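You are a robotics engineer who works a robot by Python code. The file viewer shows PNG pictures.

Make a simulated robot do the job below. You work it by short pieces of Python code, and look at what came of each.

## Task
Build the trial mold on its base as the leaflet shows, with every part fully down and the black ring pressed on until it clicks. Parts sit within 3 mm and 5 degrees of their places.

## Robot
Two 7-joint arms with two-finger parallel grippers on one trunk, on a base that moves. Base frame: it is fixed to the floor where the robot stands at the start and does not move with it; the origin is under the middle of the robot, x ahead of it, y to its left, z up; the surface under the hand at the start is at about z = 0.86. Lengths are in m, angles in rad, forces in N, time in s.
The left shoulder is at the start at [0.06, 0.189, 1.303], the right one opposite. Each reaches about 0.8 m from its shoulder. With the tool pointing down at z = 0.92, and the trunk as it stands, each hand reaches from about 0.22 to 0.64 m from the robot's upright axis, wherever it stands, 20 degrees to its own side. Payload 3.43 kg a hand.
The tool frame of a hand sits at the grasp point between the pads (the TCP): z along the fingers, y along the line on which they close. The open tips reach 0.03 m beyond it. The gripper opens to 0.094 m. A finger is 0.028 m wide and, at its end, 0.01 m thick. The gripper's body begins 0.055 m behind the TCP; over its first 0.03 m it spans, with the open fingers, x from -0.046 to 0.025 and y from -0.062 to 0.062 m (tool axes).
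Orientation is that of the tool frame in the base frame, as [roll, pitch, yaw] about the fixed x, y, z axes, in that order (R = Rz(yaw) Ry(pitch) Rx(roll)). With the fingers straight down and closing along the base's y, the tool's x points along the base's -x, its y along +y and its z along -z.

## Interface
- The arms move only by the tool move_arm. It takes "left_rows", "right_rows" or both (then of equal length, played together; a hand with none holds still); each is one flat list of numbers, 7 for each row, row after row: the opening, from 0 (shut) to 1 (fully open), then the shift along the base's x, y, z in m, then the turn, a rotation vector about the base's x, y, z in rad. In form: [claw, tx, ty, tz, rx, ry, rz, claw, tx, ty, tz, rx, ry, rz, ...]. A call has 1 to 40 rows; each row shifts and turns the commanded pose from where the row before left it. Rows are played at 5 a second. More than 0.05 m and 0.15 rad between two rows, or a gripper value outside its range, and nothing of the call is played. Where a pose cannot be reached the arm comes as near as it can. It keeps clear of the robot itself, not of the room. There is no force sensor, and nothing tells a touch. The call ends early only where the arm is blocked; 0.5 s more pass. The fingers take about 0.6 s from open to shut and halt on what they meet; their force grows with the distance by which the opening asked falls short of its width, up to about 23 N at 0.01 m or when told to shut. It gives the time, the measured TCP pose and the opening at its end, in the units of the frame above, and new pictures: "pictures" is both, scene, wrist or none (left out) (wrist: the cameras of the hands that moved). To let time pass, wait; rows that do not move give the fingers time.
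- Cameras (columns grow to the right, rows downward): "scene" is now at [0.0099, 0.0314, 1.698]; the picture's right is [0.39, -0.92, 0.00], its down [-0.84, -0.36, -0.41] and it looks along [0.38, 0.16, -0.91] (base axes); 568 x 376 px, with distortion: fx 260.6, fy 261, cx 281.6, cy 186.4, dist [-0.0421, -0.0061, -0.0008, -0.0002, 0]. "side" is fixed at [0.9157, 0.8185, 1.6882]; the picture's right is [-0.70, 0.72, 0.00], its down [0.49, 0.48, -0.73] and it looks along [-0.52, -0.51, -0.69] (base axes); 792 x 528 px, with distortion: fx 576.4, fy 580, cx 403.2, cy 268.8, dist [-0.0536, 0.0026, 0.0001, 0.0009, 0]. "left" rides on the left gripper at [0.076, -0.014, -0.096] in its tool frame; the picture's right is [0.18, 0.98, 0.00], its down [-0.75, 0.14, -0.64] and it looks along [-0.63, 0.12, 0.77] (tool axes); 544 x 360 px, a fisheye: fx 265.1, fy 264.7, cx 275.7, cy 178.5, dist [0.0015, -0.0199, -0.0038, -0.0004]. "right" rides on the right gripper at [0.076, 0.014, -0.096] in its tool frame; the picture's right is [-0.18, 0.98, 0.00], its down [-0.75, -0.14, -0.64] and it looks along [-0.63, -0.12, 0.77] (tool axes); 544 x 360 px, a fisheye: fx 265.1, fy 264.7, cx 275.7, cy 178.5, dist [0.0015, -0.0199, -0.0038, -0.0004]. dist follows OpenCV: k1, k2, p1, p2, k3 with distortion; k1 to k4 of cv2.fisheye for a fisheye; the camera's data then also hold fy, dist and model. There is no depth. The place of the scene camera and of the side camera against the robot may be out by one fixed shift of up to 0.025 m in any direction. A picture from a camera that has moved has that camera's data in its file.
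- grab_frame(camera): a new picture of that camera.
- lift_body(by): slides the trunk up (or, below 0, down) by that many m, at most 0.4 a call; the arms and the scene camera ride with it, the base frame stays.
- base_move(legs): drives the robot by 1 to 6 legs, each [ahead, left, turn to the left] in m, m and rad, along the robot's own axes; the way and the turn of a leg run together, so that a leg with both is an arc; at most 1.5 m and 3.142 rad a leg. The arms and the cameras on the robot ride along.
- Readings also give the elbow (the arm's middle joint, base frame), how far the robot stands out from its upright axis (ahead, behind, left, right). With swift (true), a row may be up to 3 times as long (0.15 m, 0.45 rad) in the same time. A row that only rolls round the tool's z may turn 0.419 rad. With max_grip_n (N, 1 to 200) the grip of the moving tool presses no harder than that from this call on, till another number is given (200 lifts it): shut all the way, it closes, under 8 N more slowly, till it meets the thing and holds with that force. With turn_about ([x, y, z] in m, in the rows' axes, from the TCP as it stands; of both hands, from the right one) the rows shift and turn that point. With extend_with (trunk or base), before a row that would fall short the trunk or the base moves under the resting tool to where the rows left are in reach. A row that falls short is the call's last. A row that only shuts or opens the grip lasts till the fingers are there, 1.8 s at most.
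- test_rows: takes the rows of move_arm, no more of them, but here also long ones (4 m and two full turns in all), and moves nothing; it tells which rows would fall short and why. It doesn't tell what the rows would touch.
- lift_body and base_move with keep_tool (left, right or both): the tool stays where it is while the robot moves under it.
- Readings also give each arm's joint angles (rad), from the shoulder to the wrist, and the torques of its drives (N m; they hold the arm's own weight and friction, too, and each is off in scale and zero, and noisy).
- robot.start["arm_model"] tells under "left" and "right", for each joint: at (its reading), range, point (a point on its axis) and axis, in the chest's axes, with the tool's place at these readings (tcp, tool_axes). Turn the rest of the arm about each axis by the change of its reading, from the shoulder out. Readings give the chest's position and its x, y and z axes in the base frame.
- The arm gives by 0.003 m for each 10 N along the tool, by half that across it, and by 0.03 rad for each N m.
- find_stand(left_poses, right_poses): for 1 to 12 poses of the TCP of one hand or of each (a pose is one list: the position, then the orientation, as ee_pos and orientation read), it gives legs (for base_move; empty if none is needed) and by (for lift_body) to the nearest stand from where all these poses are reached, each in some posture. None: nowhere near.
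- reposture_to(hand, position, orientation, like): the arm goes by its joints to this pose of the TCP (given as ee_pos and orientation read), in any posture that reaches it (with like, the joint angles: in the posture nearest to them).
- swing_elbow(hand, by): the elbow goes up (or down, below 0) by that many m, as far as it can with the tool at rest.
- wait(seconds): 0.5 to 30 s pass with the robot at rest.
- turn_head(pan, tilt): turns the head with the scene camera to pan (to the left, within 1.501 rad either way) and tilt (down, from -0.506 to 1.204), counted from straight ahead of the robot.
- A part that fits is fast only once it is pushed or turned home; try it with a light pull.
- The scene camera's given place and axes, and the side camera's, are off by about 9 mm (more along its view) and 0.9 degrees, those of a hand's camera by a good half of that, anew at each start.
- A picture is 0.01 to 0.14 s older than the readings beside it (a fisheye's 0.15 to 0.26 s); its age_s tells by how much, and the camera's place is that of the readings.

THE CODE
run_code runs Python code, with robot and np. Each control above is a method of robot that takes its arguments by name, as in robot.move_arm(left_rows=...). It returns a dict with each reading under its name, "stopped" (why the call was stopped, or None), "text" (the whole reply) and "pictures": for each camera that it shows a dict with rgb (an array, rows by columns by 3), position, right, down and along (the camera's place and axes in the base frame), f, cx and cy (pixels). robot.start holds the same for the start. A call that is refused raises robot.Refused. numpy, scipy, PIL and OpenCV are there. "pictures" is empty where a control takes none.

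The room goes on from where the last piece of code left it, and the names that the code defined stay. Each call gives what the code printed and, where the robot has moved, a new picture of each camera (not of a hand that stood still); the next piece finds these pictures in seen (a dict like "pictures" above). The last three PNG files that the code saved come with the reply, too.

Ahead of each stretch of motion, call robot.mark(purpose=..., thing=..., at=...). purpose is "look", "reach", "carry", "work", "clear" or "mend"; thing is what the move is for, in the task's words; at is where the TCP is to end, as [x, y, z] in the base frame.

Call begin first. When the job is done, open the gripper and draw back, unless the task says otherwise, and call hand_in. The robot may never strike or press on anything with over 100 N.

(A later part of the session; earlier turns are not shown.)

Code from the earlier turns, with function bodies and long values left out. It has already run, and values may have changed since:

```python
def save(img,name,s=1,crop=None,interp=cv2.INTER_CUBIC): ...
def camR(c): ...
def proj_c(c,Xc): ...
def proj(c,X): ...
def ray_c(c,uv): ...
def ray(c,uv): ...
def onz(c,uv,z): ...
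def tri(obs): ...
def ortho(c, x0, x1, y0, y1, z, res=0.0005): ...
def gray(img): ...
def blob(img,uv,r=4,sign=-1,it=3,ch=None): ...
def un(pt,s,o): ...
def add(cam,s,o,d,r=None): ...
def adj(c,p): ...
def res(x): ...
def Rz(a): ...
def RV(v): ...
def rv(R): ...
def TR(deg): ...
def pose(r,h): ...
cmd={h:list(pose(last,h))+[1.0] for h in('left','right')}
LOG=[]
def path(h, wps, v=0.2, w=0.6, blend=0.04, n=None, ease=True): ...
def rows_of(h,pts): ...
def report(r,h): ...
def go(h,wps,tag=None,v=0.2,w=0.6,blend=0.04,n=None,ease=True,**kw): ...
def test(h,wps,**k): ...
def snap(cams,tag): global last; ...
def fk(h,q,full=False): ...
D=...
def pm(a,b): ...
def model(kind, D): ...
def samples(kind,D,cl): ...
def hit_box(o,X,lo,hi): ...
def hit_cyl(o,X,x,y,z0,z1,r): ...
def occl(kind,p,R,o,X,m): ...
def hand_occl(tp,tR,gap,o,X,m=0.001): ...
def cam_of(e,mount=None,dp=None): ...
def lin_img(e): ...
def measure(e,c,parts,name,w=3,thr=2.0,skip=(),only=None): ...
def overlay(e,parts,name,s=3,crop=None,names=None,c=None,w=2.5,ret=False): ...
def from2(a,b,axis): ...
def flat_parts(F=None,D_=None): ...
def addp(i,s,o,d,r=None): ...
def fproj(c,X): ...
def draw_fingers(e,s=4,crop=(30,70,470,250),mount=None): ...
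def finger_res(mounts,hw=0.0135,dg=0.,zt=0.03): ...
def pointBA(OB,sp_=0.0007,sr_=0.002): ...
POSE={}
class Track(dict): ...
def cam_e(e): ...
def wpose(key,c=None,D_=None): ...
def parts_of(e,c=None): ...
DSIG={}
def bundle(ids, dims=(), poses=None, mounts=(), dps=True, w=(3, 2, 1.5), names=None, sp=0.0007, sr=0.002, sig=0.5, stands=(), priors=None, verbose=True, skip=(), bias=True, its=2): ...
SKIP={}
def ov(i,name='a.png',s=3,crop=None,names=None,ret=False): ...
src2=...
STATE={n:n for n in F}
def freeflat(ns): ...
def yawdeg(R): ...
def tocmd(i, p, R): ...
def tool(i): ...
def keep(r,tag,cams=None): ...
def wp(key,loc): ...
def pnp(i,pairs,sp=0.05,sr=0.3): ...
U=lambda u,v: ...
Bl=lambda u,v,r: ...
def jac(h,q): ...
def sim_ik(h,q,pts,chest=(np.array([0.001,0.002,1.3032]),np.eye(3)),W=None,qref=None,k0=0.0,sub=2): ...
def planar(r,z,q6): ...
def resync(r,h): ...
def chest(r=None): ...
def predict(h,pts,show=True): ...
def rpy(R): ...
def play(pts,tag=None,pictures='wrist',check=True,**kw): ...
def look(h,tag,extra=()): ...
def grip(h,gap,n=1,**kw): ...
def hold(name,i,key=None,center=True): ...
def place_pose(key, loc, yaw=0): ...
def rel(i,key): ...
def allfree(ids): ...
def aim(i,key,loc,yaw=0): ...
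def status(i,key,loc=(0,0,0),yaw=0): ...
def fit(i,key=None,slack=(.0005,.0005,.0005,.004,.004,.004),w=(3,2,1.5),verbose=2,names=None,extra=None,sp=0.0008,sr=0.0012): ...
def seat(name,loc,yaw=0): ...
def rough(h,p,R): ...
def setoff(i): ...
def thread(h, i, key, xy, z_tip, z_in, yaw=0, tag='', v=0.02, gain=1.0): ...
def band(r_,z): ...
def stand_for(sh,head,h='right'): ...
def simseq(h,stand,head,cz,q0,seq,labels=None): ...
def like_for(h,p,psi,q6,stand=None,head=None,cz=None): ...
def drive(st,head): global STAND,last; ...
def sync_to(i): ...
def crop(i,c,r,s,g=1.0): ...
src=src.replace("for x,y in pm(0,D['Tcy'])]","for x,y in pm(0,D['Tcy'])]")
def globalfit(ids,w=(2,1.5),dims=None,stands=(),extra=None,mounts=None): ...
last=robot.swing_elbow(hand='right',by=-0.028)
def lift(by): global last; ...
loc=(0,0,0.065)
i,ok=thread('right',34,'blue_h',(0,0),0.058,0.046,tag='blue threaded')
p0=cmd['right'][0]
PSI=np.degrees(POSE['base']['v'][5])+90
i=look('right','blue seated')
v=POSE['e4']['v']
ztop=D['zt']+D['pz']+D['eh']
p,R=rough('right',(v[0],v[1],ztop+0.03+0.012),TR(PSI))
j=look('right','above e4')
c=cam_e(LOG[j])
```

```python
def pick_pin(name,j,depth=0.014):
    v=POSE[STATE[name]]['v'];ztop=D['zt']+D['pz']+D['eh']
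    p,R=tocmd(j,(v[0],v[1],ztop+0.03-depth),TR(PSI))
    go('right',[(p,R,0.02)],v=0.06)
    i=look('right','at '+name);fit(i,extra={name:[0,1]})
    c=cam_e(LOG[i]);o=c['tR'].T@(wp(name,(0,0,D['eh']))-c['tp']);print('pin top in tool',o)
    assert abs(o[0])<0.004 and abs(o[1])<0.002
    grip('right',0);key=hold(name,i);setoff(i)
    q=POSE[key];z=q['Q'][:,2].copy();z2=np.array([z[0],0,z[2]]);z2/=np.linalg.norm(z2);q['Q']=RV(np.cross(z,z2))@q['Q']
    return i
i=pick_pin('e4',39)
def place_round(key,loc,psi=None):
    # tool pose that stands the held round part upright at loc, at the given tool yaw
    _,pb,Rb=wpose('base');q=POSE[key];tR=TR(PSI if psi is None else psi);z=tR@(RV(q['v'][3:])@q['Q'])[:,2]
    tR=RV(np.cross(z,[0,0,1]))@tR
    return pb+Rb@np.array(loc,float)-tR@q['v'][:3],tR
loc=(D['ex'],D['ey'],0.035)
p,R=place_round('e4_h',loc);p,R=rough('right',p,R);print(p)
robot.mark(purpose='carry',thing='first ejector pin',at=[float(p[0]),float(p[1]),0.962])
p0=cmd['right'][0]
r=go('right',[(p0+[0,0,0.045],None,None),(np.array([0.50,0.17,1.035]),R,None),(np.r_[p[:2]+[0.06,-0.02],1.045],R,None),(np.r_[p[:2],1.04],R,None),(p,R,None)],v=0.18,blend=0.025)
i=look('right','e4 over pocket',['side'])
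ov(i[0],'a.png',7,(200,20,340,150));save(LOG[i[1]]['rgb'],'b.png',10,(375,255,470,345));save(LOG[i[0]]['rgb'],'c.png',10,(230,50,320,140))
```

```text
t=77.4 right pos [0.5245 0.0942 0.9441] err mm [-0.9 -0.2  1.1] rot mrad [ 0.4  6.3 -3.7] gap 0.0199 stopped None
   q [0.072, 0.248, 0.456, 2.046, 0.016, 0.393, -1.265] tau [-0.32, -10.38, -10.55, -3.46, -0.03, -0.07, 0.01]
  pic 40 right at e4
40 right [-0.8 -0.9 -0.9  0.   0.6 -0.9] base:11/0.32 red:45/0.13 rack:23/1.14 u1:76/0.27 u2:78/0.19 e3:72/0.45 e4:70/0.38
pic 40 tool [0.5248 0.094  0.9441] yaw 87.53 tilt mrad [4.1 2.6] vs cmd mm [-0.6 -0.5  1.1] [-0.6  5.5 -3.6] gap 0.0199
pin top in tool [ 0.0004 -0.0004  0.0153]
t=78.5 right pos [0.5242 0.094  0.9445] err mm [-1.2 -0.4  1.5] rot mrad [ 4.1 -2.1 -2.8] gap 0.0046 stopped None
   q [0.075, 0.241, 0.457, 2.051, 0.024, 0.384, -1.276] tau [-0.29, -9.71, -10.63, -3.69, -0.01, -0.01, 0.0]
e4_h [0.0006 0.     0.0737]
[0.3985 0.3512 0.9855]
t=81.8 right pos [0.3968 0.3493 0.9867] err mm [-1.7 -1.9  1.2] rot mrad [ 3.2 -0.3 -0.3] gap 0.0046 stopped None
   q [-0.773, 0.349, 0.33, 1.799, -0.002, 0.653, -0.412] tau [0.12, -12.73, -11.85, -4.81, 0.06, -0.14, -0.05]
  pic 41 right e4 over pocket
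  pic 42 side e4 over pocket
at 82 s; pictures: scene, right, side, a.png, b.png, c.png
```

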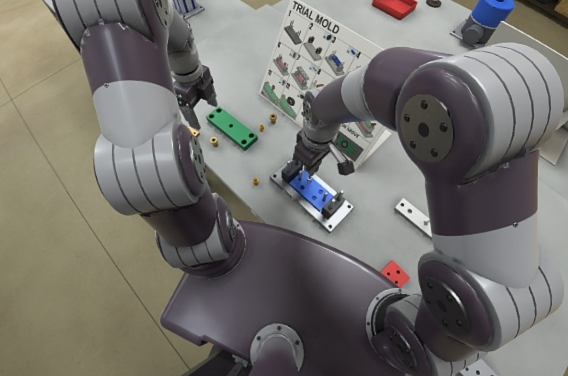

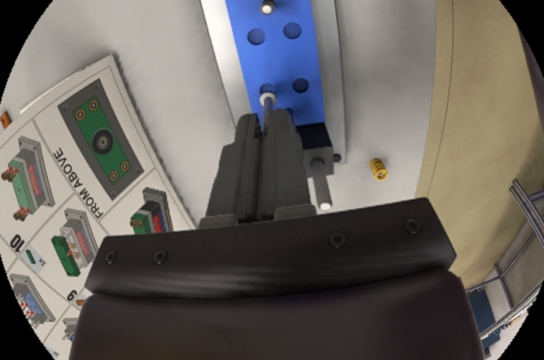

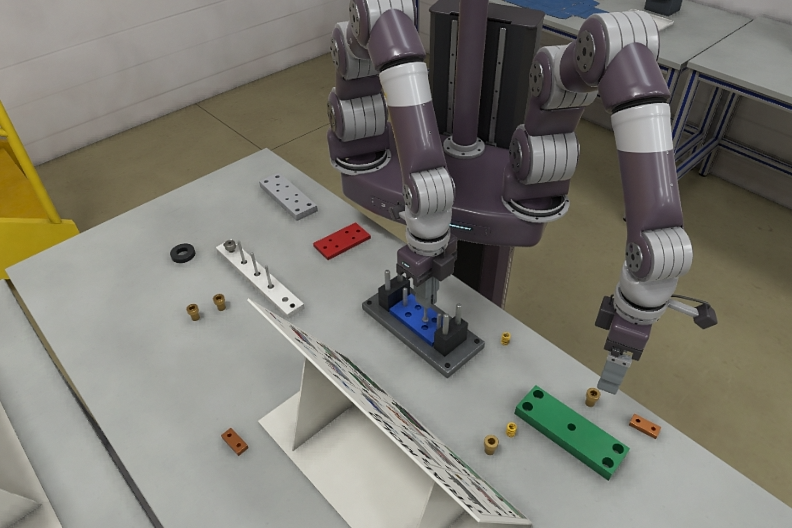

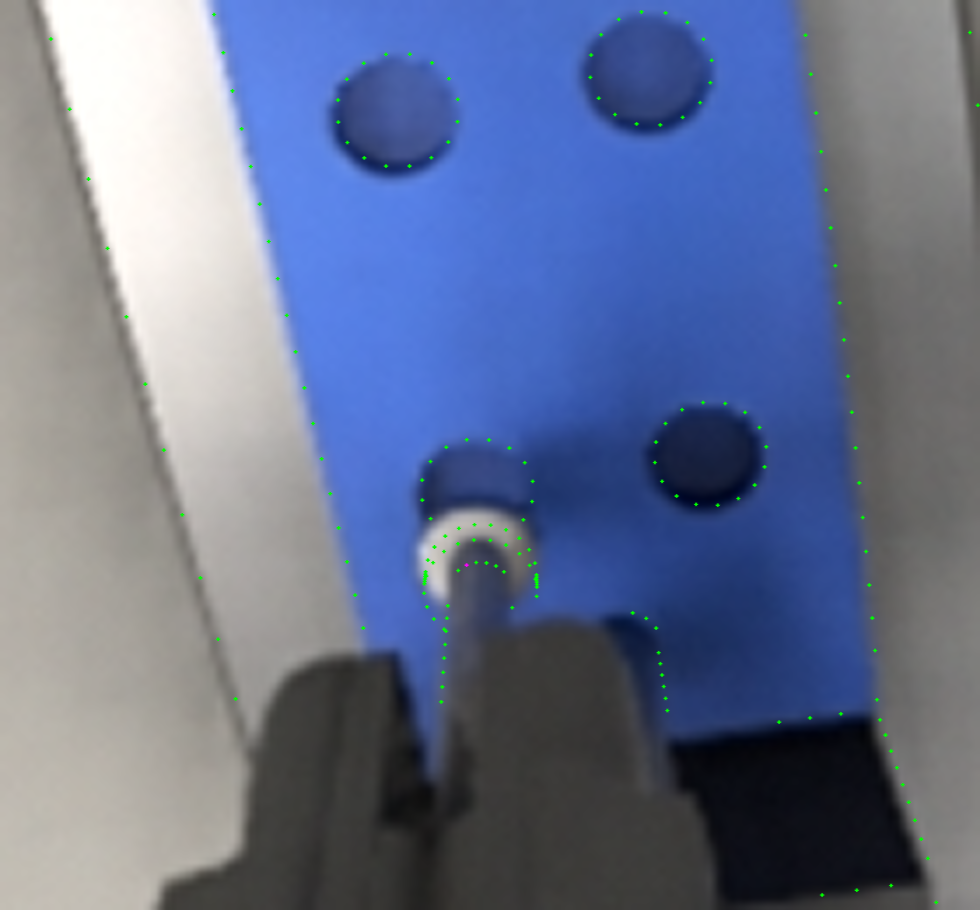

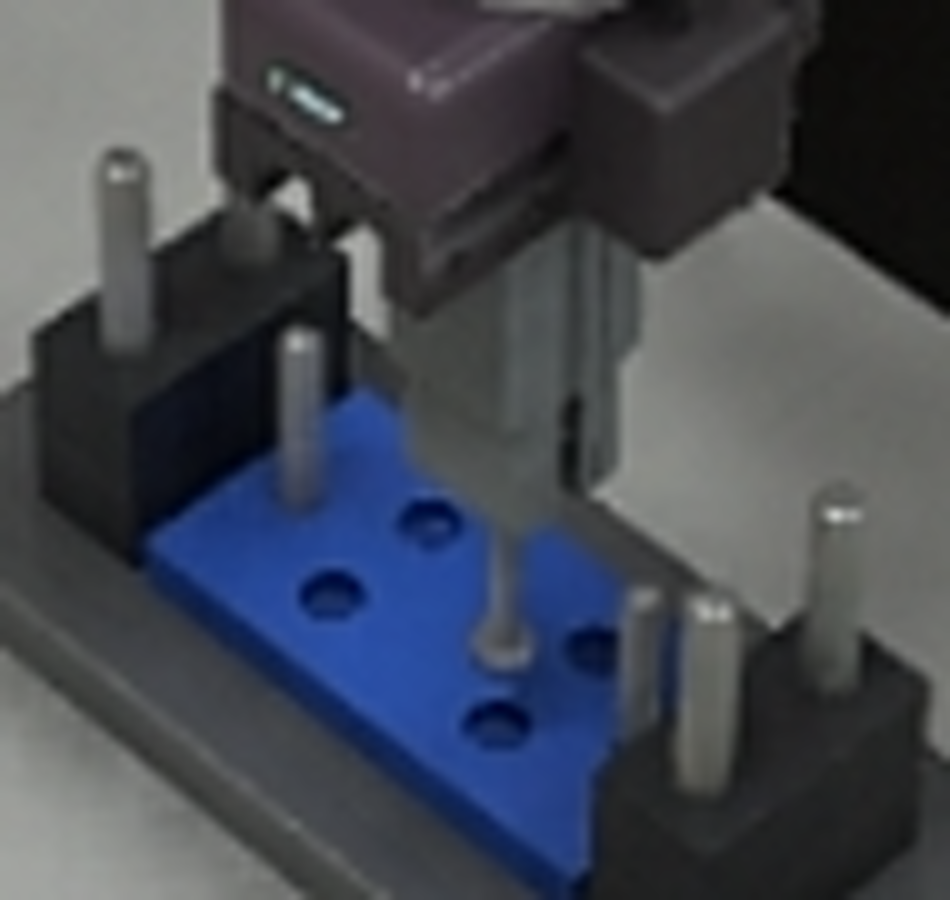

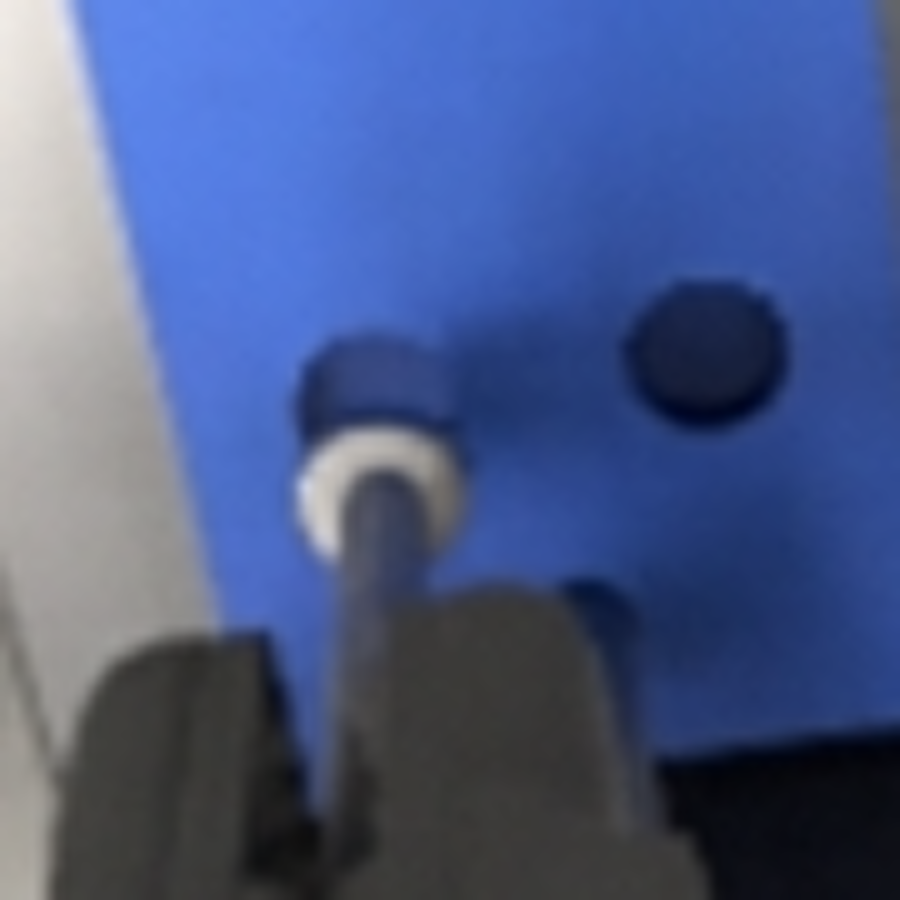

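```python
src2=src2.replace("    return c\ndef wpose","    if 'link' in e:\n        c2=cam_e(LOG[e['link']]);c['tp'],c['tR']=c2['tp'],c2['tR']\n    return c\ndef wpose")
src2=src2.replace("|({('P','base')} if POSE[key]['mode']=='mold' else set())","|({('P','base')} if POSE[key]['mode']=='mold' else set())|({('E',e['link']),('M',LOG[e['link']]['cam'])} if 'link' in e and POSE[key]['mode']=='held' else set())")
exec(src2[src2.index('def cam_e'):src2.index('DSIG={}')]);exec(src2[src2.index('def bundle'):src2.index('SKIP={}')])
def link(j,i): LOG[j]['link']=i;LOG[j]['gap']=LOG[i]['gap']
link(42,41)
sd=bundle([41,42],w=(3,2,1.5),names=[n for n in STATE if n!='e4'],verbose=2,sp=0.0008,sr=0.001);tool(41)
c=cam_e(LOG[41]);cs=cam_e(LOG[42])
X,er=tri([(c,un((384,497),10,(230,50))),(cs,un((503,643),10,(375,255)))]);print(X,er,'in tool',c['tR'].T@(X-c['tp']))
print('pocket check',tri([(c,un((707,352),10,(230,50))),(cs,un((601,652),10,(375,255)))]),wp('blue_m',(-.013,.022,D['Bh'])))
```

```text
41 right [-0.6 -0.5  0.4 -0.2 -0.1 -0. ] base:82/0.32 k2:26/0.21 blue:109/0.23 s2:60/0.48
42 side [-0. -0.  0. -0.  0.  0.] base:281/0.30 k1:42/0.17 k2:76/0.38 red:218/0.07 blue:131/0.27 gray:280/0.09 green:203/0.13 o1:108/0.15 o2:111/0.12 rack:129/0.42 ring:60/0.07 u1:76/0.10 u2:77/0.15 u3:74/0.26 u4:76/0.12 s1:60/0.29 s2:60/0.46 e1:72/0.18 e2:72/0.21 e3:71/0.25 spr:44/0.21
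pic 41 tool [0.396  0.3495 0.9871] yaw 88.04 tilt mrad [ 4.4 -4.3] vs cmd mm [-2.5 -1.7  1.6] [-0.3  1.3  0.8] gap 0.0046
[0.3963 0.3492 0.9094] [array([0.3, 0.2]), array([-0.1,  0. ])] in tool [0.0006 0.     0.0777]
pocket check (array([0.3713, 0.3511, 0.8879]), [array([0.6, 0.3]), array([-0.2,  0.1])]) [0.3717 0.3505 0.8894]
at 82 s; pictures: none, as the robot has not moved
```

```python
top=D['pz']+D['eh'];dl=0.065-D['eh'];D['eh']=0.065;D['pz']=top-0.065;D['hh']=0.0035;POSE['e4_h']['v'][2]+=dl
DSIG.update(pz=(D['pz'],0.001),hh=(0.0035,0.0005),hr=(0.0055,0.0005),eh=(0.065,0.001))
SKIP['pin']=('bot','foot')
src=src.replace("np.where((K=='tip')|(K=='rimn'),0.6,1)","np.where((K=='rimn')&(kind!='pin'),0.6,1)")
src=src.replace("        if np.linalg.norm(p2-p)<0.35: ok&=","        if kind=='pin' and k2=='rack': ok&=X[:,2]>D['zt']+D['Th']+0.001\n        elif np.linalg.norm(p2-p)<0.35: ok&=")
exec(src[src.index('def measure'):src.index('def overlay')])
POSE['blue_m']['v0']=np.zeros(6)
ids=[3,14,21,26,27,29,30,31,33,34,36,37,38,39,40,41,42]
fr=allfree(ids);fr.update(k1_m=[0,1,5],k2_m=[0,1,5],blue_m=[0,1,5])
PR={k:(POSE[k]['v'].copy(),[.001,.001,.001,.005,.005,.005]) for k in fr if POSE[k]['mode']=='held'}
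PR.update({k:(POSE[k]['v0'],[.0003,.0003,.0003,.003,.003,.005]) for k in fr if POSE[k]['mode']=='mold'})
sd=bundle(ids,dims=['zt','bh','ph','gh','kh','Bh','Bx','By','Be','Bg','eh','pz','hh','hr','er','et','pt','gt','Th','Tx','Ty','Tc','Tcy'],poses=fr,mounts=['right','side'],w=(2,1.5),priors=PR,sp=0.0008,sr=0.0009)
print(POSE['blue_m']['v']*1e3,POSE['base']['v'])
def pocket(sx,sy): 
    v=POSE['blue_m']['v'];return v[:2]+(Rz(v[5])@[sx*D['ex'],sy*D['ey'],0])[:2]
def rstatus(i,key,xy):
    p,R=rel(i,key);z=R[:,2];print(f'pic {i} {key}: off mm',((p[:2]-xy)*1e3).round(2),'z %.2f'%(p[2]*1e3),'lean mrad',(z[:2]*1e3).round(1),'in hand',(POSE[key]['v']*1e3).round(1));return p,z
rstatus(41,'e4_h',pocket(1,1));tool(41)
ov(41,'a.png',10,(230,50,320,140))
```

```text
3 side [ 0.  0. -0.  0. -0.  0.] 0.14
14 right [ 0.3 -0.2  0.4  0.   0.2  0.5] 0.16
21 left [ 0.6 -0.2 -0.  -0.1 -0.2  0.5] 0.17
26 left [ 0.3  1.6  0.8  0.7 -0.  -0.6] 0.29
27 right [ 0.1 -0.6  1.4  1.1  0.4 -0. ] 0.18
29 right [-0.4 -0.1 -0.7 -0.1 -0.1  0.4] 0.21
30 right [-0.6 -0.6 -1.2 -0.2 -0.1 -0.6] 0.19
31 right [ 0.1  0.4 -0.7 -0.1  0.  -0.2] 0.18
33 right [-0.4 -0.7 -0.4  0.   0.3  0.3] 0.14
34 right [-0.1 -0.7 -0.1  0.   0.   0. ] 0.14
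36 right [ 0.2  0.6  0.1  0.1 -0.   0.1] 0.16
37 right [ 0.2  0.3  0.6 -0.2  0.2  0.1] 0.1
38 right [ 0.3  0.1  1.1  0.  -1.1  0. ] 0.18
39 right [ 0.3  1.  -0.7  0.3 -0.4  0.1] 0.24
40 right [-0.6 -0.6 -1.   0.2  0.3 -0.6] 0.22
41 right [-0.3 -0.3  0.3 -0.1 -0.1  0.1] 0.22
42 side [-0. -0.  0. -0.  0. -0.] 0.15
zt=859.31(0.38) bh=18.36(0.13) ph=89.45(0.16) gh=54.87(0.19) kh=43.68(0.14) Bh=11.08(0.13) Bx=29.00(0.04) By=56.92(0.06) Be=6.40(0.02) Bg=4.48(0.03) eh=65.07(0.71) pz=4.50(0.71) hh=3.46(0.46) hr=5.79(0.12) er=2.92(0.04) et=1.35(0.05) pt=3.10(0.03) gt=2.31(0.04) Th=14.88(0.21) Tx=20.02(0.23) Ty=134.48(0.34) Tc=4.80(0.09) Tcy=124.97(0.24)
right [ 3.05  3.88  1.51  2.98 12.71  2.86] [0.04]
side [-5.59 -7.96  0.08 -1.54 -5.81  7.24] [0.02]
[-0.2211 -0.6466  0.      0.      0.     -1.543 ] [ 0.3844  0.3293  0.      0.      0.     -0.0381]
pic 41 e4_h: off mm [-1.03 -0.58] z 28.89 lean mrad [-6.   0.1] in hand [ 0.5 -0.3 80.4  2.   0.7  0. ]
pic 41 tool [0.3963 0.3497 0.987 ] yaw 88.05 tilt mrad [ 4.5 -4.2] vs cmd mm [-2.1 -1.5  1.5] [-0.1  1.4  0.9] gap 0.0046
at 82 s; pictures: a.png
```

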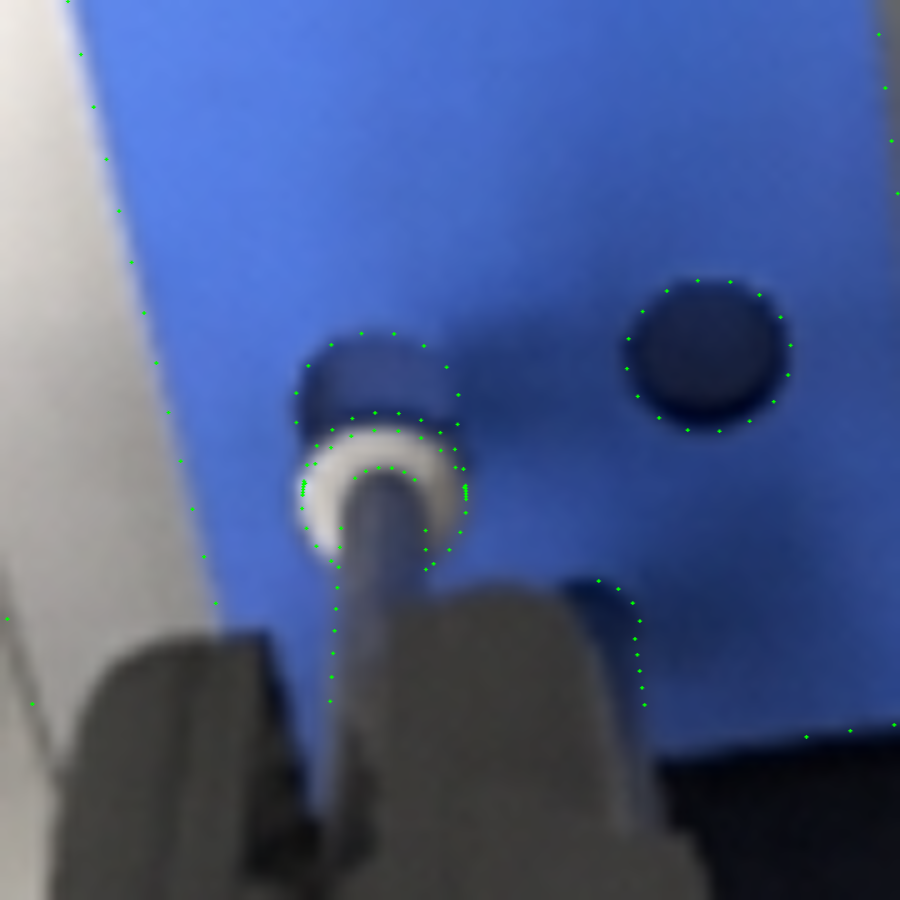

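```python
def aim_round(i,key,loc,psi=None,keepR=False):
    if keepR:
        c=cam_e(LOG[i]);_,pb,Rb=wpose('base');k,pp,Rp=wpose(key,c);e=LOG[i]
        return e['cmd'][0]+(pb+Rb@np.array(loc,float)-pp),e['cmd'][1]
    p,R=place_round(key,loc,psi);return tocmd(i,p,R)
PINSL=(.0003,.0003,.0001,.002,.002,.002)
xy=pocket(1,1)
robot.mark(purpose='work',thing='first ejector pin into its pocket',at=[0.398,0.350,0.965])
p,R=aim_round(41,'e4_h',(*xy,D['Bh']+0.002))
r=go('right',[(p+[0,0,0.004],R,None),(p,R,None)],v=0.03,blend=0.002)
i=look('right','e4 at pocket');fit(i,'e4_h',slack=PINSL);rstatus(i,'e4_h',xy)
ov(i,'a.png',10,(230,50,320,140))
```

```text
t=83.5 right pos [0.4001 0.3517 0.9712] err mm [ 0.1 -0.   1.5] rot mrad [-0.1 -6.1  4.2] gap 0.0046 stopped None
   q [-0.77, 0.387, 0.347, 1.782, -0.003, 0.616, -0.414] tau [-0.59, -12.82, -11.47, -4.18, -0.03, -0.16, 0.03]
  pic 43 right e4 at pocket
43 right [ 0.4  0.3  0.1 -0.3 -0.2  1. ] base:53/0.84 k2:28/0.21 blue:107/0.12 s2:60/0.46 e4:42/0.22
pic 43 tool [0.3988 0.3522 0.9703] yaw 87.97 tilt mrad [ 5.7 -4.5] vs cmd mm [-1.2  0.4  0.6] [ 0.7 -4.8  4. ] gap 0.0046
pic 43 e4_h: off mm [1.39 1.97] z 12.19 lean mrad [-6.5 -1.1] in hand [ 0.6 -0.3 80.4  2.3  0.8  0. ]
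at 84 s; pictures: scene, right, side, a.png
```

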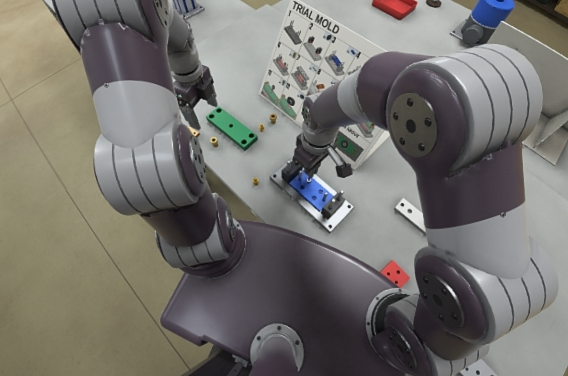

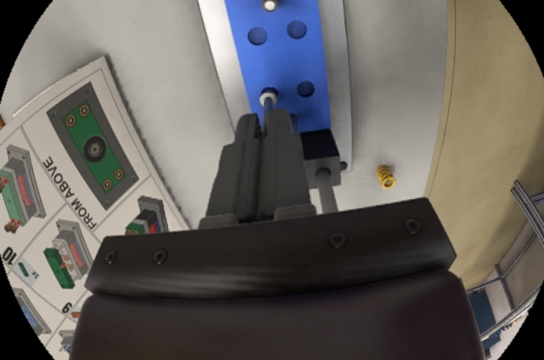

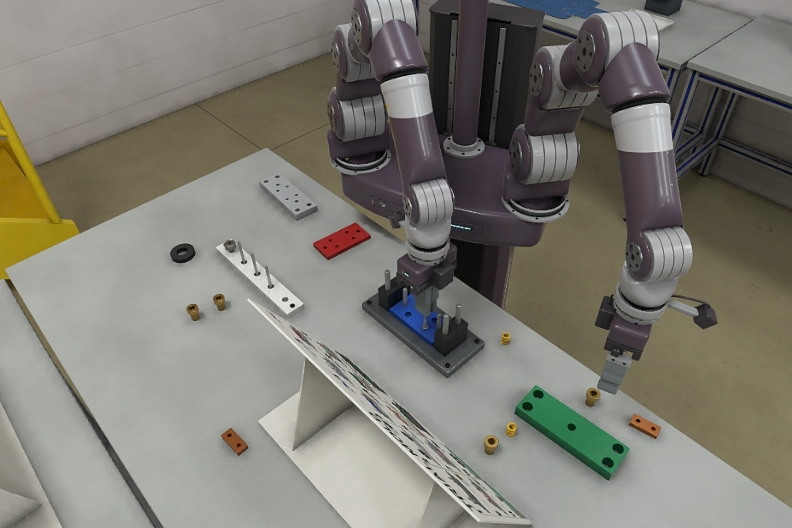

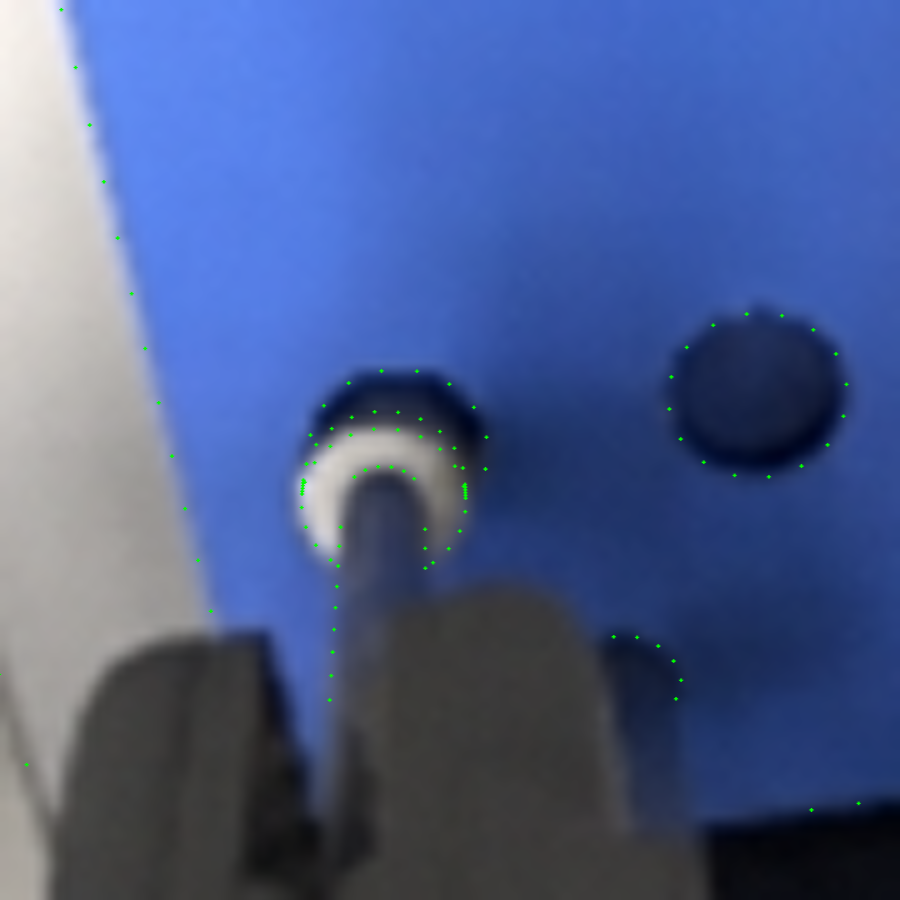

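```python
def center(h,i,key,xy,z,tol=0.0004,n=3,slack=PINSL,gain=1.0,tag='centring'):
    for k in range(n):
        p_,R_=rel(i,key);e=np.r_[np.array(xy)-p_[:2],0 if z is None else z-p_[2]]
        if np.hypot(*e[:2])<tol: break
        d=wpose('base')[2]@e*gain
        go(h,[(cmd[h][0]+d,None,None)],n=2,ease=False)
        i=look(h,tag);fit(i,key,slack=slack,verbose=0);rstatus(i,key,xy)
    return i
i=center('right',43,'e4_h',xy,D['Bh']+0.0015)
ov(i,'a.png',10,(230,50,320,140))
```

```text
t=84.5 right pos [0.3973 0.3489 0.9708] err mm [-1.2 -0.9  0.8] rot mrad [ 1.9 -6.2  4.2] gap 0.0046 stopped None
   q [-0.77, 0.38, 0.349, 1.792, -0.002, 0.611, -0.414] tau [-0.6, -12.94, -12.14, -4.78, -0.05, 0.02, 0.02]
  pic 44 right centring
pic 44 tool [0.3976 0.35   0.9709] yaw 88.06 tilt mrad [ 7.5 -4.1] vs cmd mm [-0.9  0.2  0.9] [ 2.5 -4.5  5.6] gap 0.0046
pic 44 e4_h: off mm [ 0.27 -0.13] z 12.80 lean mrad [-6.4 -2.8] in hand [ 0.6 -0.3 80.4  2.6  0.8  0. ]
at 85 s; pictures: scene, side, a.png
```

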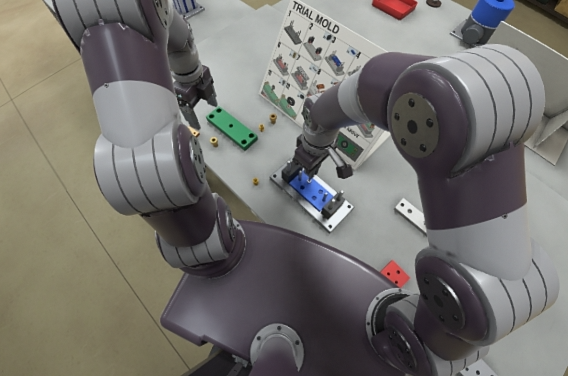

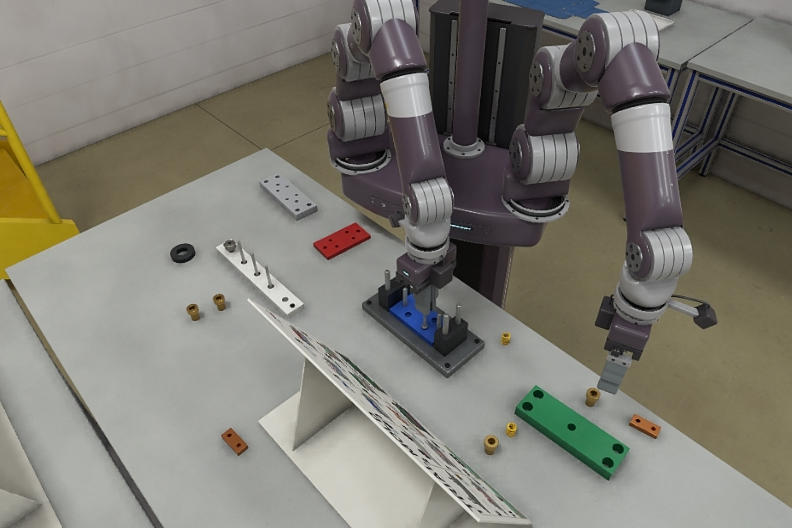

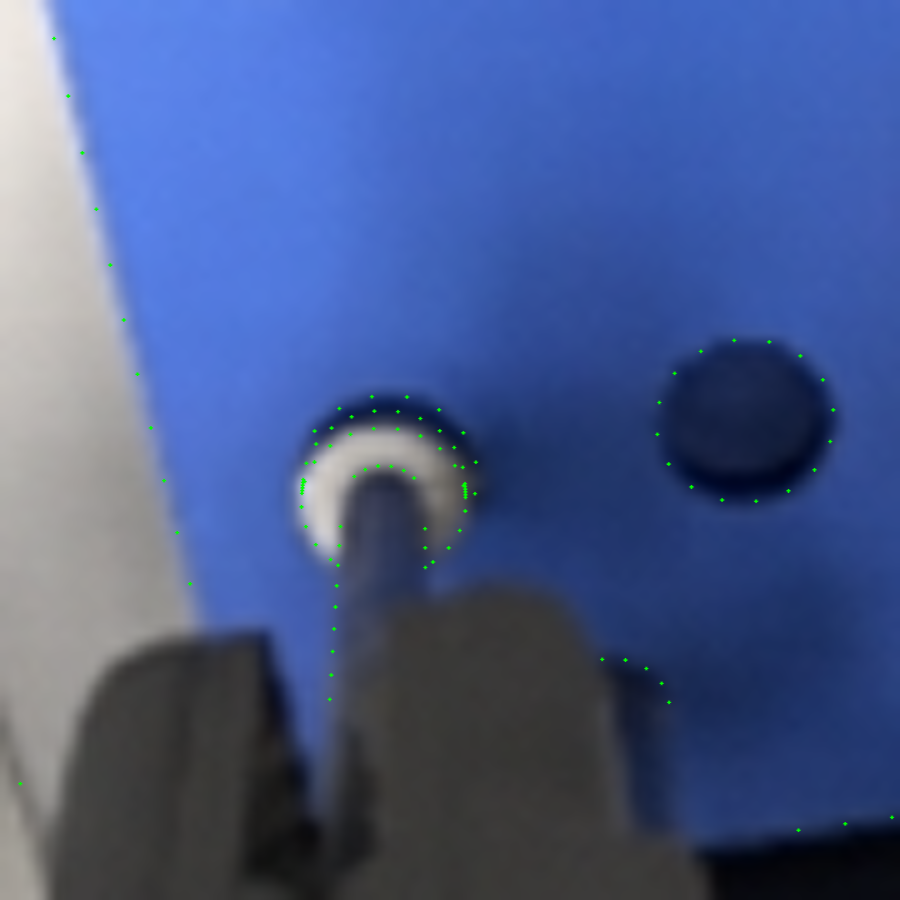

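```python
r=go('right',[(cmd['right'][0]+[-0.0001,0,-0.006],None,None)],n=3,ease=False)
i=look('right','e4 in');fit(i,'e4_h',slack=(.0005,.0005,.0003,.004,.004,.004));rstatus(i,'e4_h',xy)
ov(i,'a.png',10,(230,50,320,140))
```

```text
t=86.2 right pos [0.3973 0.349  0.9652] err mm [-1.1 -0.8  1.2] rot mrad [ 4.  -2.3  0.2] gap 0.0046 stopped None
   q [-0.77, 0.389, 0.358, 1.792, 0.005, 0.593, -0.415] tau [0.08, -12.29, -11.18, -3.59, -0.04, 0.48, -0.02]
  pic 45 right e4 in
45 right [-0.1  0.  -0.9 -0.2 -1.3  0.4] base:73/0.54 k2:24/0.46 blue:108/0.21 s2:50/0.43 e4:13/0.10
pic 45 tool [0.3972 0.3499 0.9646] yaw 87.68 tilt mrad [ 6.8 -1.7] vs cmd mm [-1.2  0.1  0.6] [ 1.9 -2.1 -1.1] gap 0.0046
pic 45 e4_h: off mm [-0.51 -0.32] z 6.53 lean mrad [-4.6 -1.9] in hand [ 0.6 -0.1 80.4  3.2  1.   0. ]
at 87 s; pictures: scene, right, side, a.png
```

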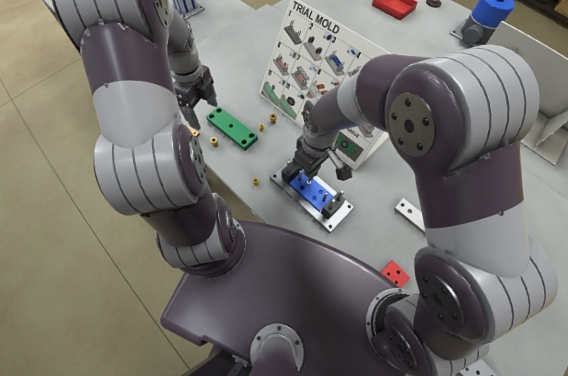

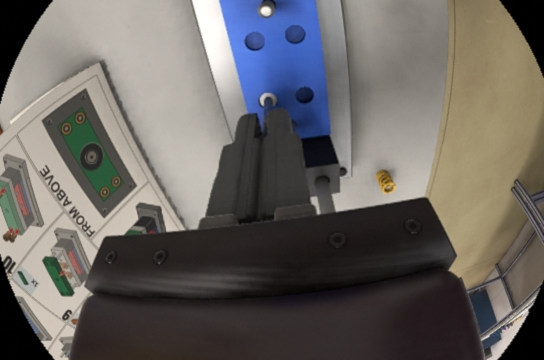

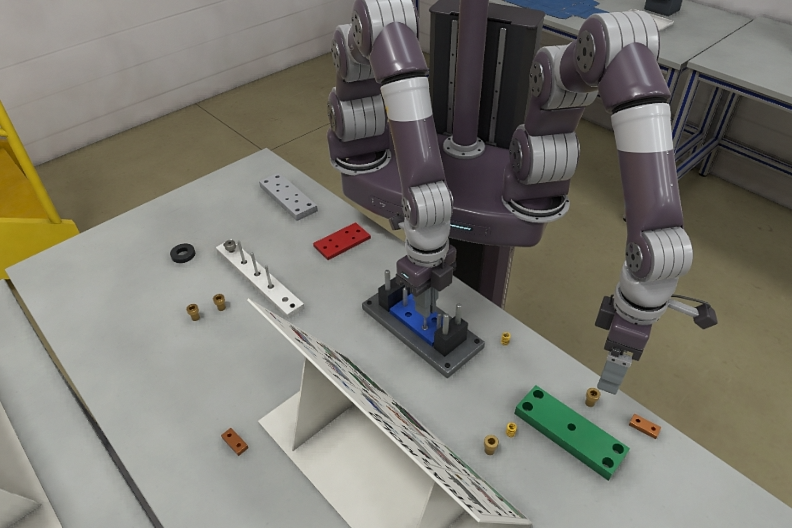

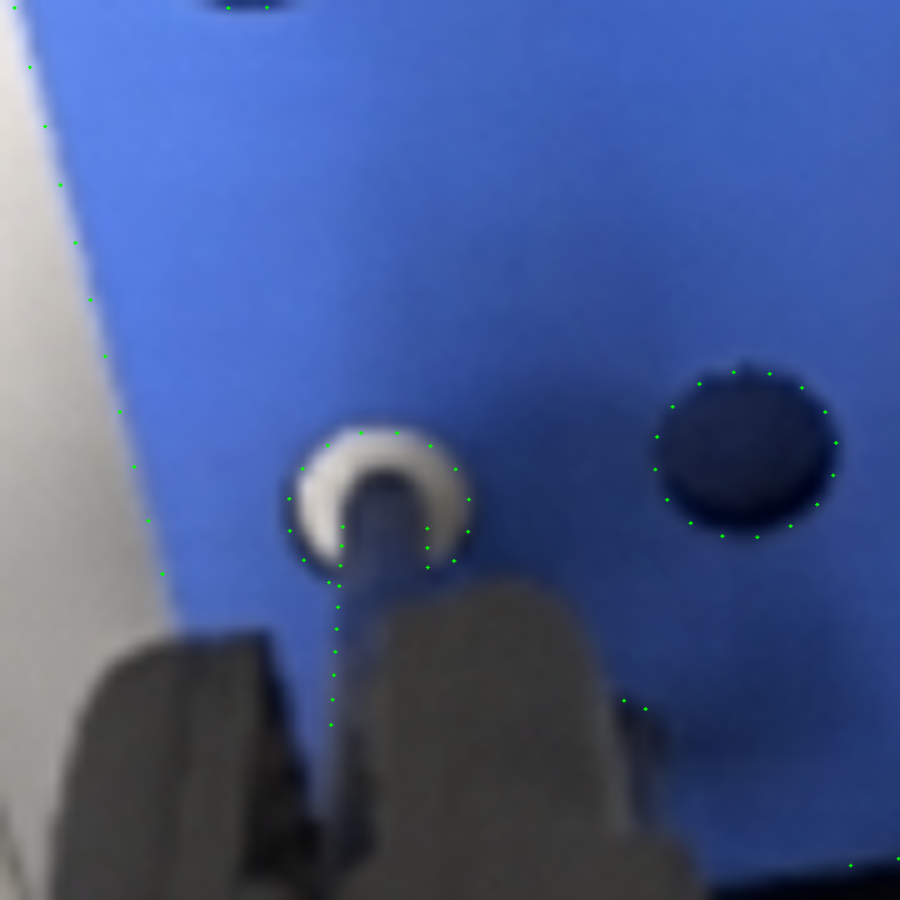

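```python
PZ=0.0072
def release_pin(name,xy,nxt=None):
    robot.mark(purpose='clear',thing='ejector pin',at=list(map(float,cmd['right'][0]+[0,0,0.05])))
    grip('right',0.015);seat(name,(*xy,PZ))
    p0=cmd['right'][0]
    go('right',[(p0+[0,0,0.03],None,None),(p0+[0.006,-0.02,0.06],None,0.024)],v=0.1,blend=0.01)
    i=look('right',name+' stands');fit(i,extra={name+'_m':[0,1,2]});print(name,'off pocket mm',((POSE[name+'_m']['v'][:3]-[*xy,0])*1e3).round(2))
    return i
def over_pin(name,label):
    v=POSE[name]['v'];ztop=D['zt']+D['pz']+D['eh']
    p,R=rough('right',(v[0],v[1],ztop+0.03+0.010),TR(PSI))
    robot.mark(purpose='reach',thing=label,at=[float(p[0]),float(p[1]),0.945])
    go('right',[(np.r_[p[:2]+[-0.015,0.04],1.015],R,0.026),(p,R,None)],v=0.2,blend=0.05)
    j=look('right','above '+name);fit(j,extra={name:[0,1]})
    c=cam_e(LOG[j]);print('pin top in tool',c['tR'].T@(wp(name,(0,0,D['eh']))-c['tp']));return j
i=release_pin('e4',xy)
ov(i,'a.png',6,(190,20,370,170))
```

```text
t=87.4 right pos [0.3975 0.3489 0.9654] err mm [-0.9 -0.9  1.4] rot mrad [ 2.  -2.2  0.2] gap 0.0144 stopped None
   q [-0.77, 0.389, 0.358, 1.791, 0.005, 0.597, -0.417] tau [-0.67, -12.16, -12.28, -5.05, -0.06, 0.07, 0.03]
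t=89.3 right pos [0.4048 0.3301 1.0267] err mm [0.4 0.3 2.7] rot mrad [0.1 0.  0.3] gap 0.024 stopped None
   q [-0.728, 0.25, 0.298, 1.843, 0.005, 0.745, -0.457] tau [-0.28, -10.68, -11.93, -5.65, -0.03, 0.05, -0.02]
  pic 46 right e4 stands
46 right [ 0.7 -0.7 -0.9 -0.1  0.2 -0.8] base:116/0.38 k1:15/0.66 k2:21/0.03 blue:138/0.19 o1:53/0.16 s2:60/0.41 e4:38/0.30
pic 46 tool [0.4035 0.3301 1.0246] yaw 87.76 tilt mrad [5.  0.2] vs cmd mm [-1.   0.3  0.6] [ 0.  -0.1  0.4] gap 0.024
e4 off pocket mm [-0.56 -1.38  7.84]
at 90 s; pictures: scene, right, side, a.png
```

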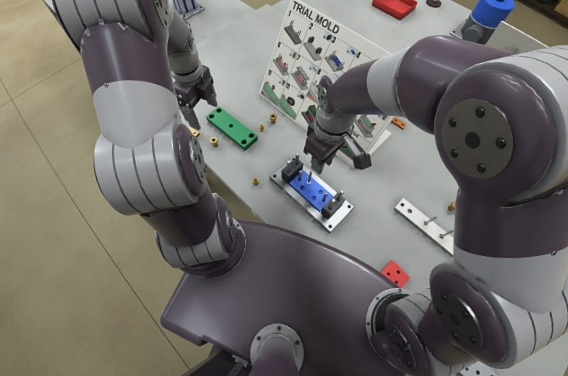

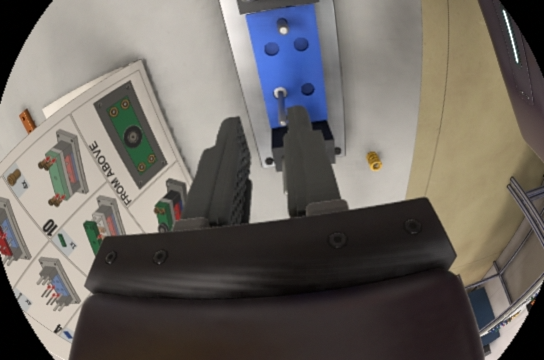

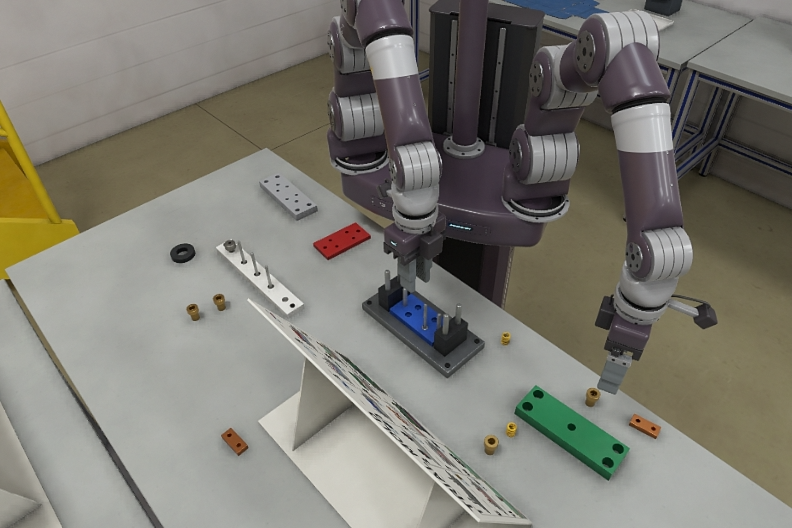

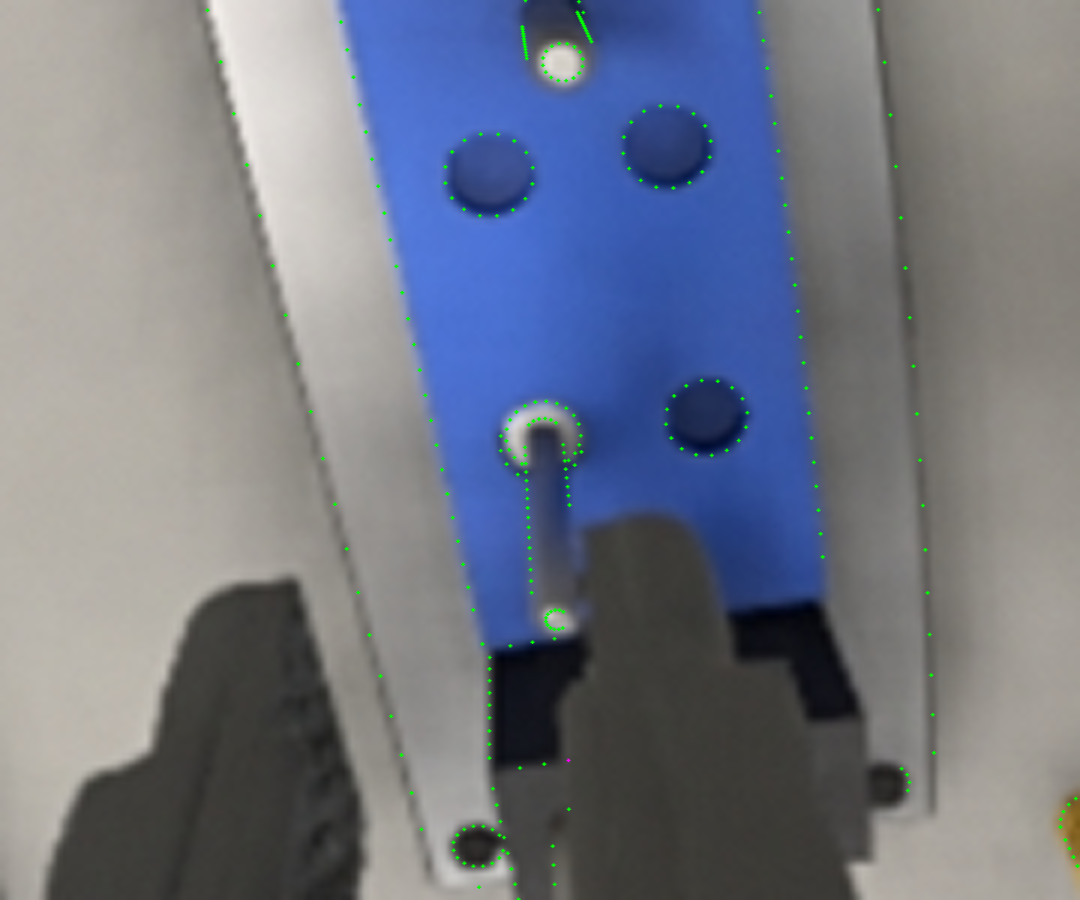

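```python
RP=TR(PSI)
def over_pin(name,label):
    v=POSE[name]['v'];ztop=D['zt']+D['pz']+D['eh']
    p=np.array([v[0],v[1],ztop+0.03+0.010])-[-0.0004,-0.0002,0.0012]
    robot.mark(purpose='reach',thing=label,at=[float(p[0]),float(p[1]),0.945])
    go('right',[(np.r_[p[:2]+[-0.005,0.015],1.02],RP,0.026),(p,RP,None)],v=0.2,blend=0.04)
    j=look('right','above '+name);fit(j,extra={name:[0,1]},verbose=0)
    c=cam_e(LOG[j]);print('pin top in tool',c['tR'].T@(wp(name,(0,0,D['eh']))-c['tp']));return j
def pick_pin(name,j,depth=0.0145):
    v=POSE[STATE[name]]['v'];ztop=D['zt']+D['pz']+D['eh']
    p,R=tocmd(j,(v[0],v[1],ztop+0.03-depth),RP)
    go('right',[(p,RP,0.02)],v=0.06)
    i=look('right','at '+name);fit(i,extra={name:[0,1]},verbose=0)
    c=cam_e(LOG[i]);o=c['tR'].T@(wp(name,(0,0,D['eh']))-c['tp']);print('pin top in tool',o)
    assert abs(o[0])<0.004 and abs(o[1])<0.002
    grip('right',0);key=hold(name,i);assert 0.003<last['right_finger_gap']<0.0065
    q=POSE[key];z=q['Q'][:,2].copy();z2=np.array([z[0],0,z[2]]);z2/=np.linalg.norm(z2);q['Q']=RV(np.cross(z,z2))@q['Q'];q['v'][1]=-0.0003
    return i
def carry_pin(name,label,xy,off=(-0.0015,-0.0005,0.001),dz=0.004):
    key=name+'_h';_,pb,Rb=wpose('base');p=pb+Rb@np.array([*xy,D['Bh']+dz])-RP@POSE[key]['v'][:3]-np.array(off)
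    robot.mark(purpose='carry',thing=label,at=[float(p[0]),float(p[1]),0.965])
    p0=cmd['right'][0]
    go('right',[(p0+[0,0,0.07],None,None),(np.array([0.49,0.19,1.05]),RP,None),(np.r_[p[:2]+[0.05,-0.025],1.058],RP,None),(np.r_[p[:2],1.056],RP,None),(p,RP,None)],v=0.18,blend=0.022)
    i=look('right',name+' over pocket');fit(i,key,slack=(.001,.0005,.0002,.006,.006,.006));rstatus(i,key,xy);return i
j=over_pin('e3','second ejector pin');pick_pin('e3',j)
xy=pocket(-1,1);i=carry_pin('e3','second ejector pin',xy)
ov(i,'a.png',8,(210,45,330,145))
```

```text
t=92.6 right pos [0.5245 0.0431 0.9692] err mm [ 0.7 -1.1  1.5] rot mrad [-0.9  3.6 -0.7] gap 0.0259 stopped None
   q [0.23, 0.145, 0.463, 2.073, 0.0, 0.464, -1.41] tau [-0.54, -8.8, -10.47, -4.05, -0.11, -0.08, 0.04]
  pic 47 right above e3
pic 47 tool [0.5241 0.0444 0.9686] yaw 87.72 tilt mrad [-1.  4.] vs cmd mm [0.3 0.2 0.9] [-1.   4.  -1.2] gap 0.0259
pin top in tool [-0.0002  0.0005  0.0397]
t=95.1 right pos [0.523  0.0433 0.946 ] err mm [-0.2 -1.1  2.6] rot mrad [ 6.1  1.4 -0.7] gap 0.024 stopped None
   q [0.236, 0.188, 0.506, 2.066, 0.016, 0.379, -1.431] tau [-0.67, -8.94, -10.73, -3.65, -0.09, 0.02, 0.01]
  pic 48 right at e3
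pic 48 tool [0.5222 0.0439 0.9449] yaw 87.72 tilt mrad [4.5 0.7] vs cmd mm [-1.  -0.6  1.5] [ 4.5  0.7 -1.2] gap 0.0202
pin top in tool [-0.0001 -0.0011  0.016 ]
t=96.1 right pos [0.5216 0.0431 0.9449] err mm [-1.6 -1.3  1.5] rot mrad [ 4.1  3.4 -0.7] gap 0.0048 stopped None
   q [0.236, 0.192, 0.508, 2.065, 0.012, 0.379, -1.429] tau [-0.35, -9.59, -9.89, -2.72, -0.01, -0.03, 0.0]
e3_h [0.0002 0.     0.0811]
t=99.9 right pos [0.3711 0.3499 0.9755] err mm [-2.1 -2.   2.6] rot mrad [ 4.1  3.4 -0.7] gap 0.0048 stopped None
   q [-0.834, 0.328, 0.389, 1.808, 0.003, 0.611, -0.351] tau [-0.39, -12.5, -11.7, -4.46, 0.01, -0.11, -0.02]
  pic 49 right e3 over pocket
49 right [ 0.6  0.1 -0.6  0.2 -0.5 -0.8] base:75/0.69 k1:13/0.21 blue:121/0.17 s2:60/0.56 e3:42/0.14 e4:45/0.45
pic 49 tool [0.371  0.3503 0.9745] yaw 87.71 tilt mrad [3.3 0.8] vs cmd mm [-2.2 -1.6  1.6] [ 3.3  0.8 -1.4] gap 0.0048
pic 49 e3_h: off mm [-0.7  -0.51] z 15.74 lean mrad [-1.6  1.8] in hand [-0.1 -0.3 81.1  2.6  0.6  0. ]
at 100 s; pictures: scene, right, side, a.png
```

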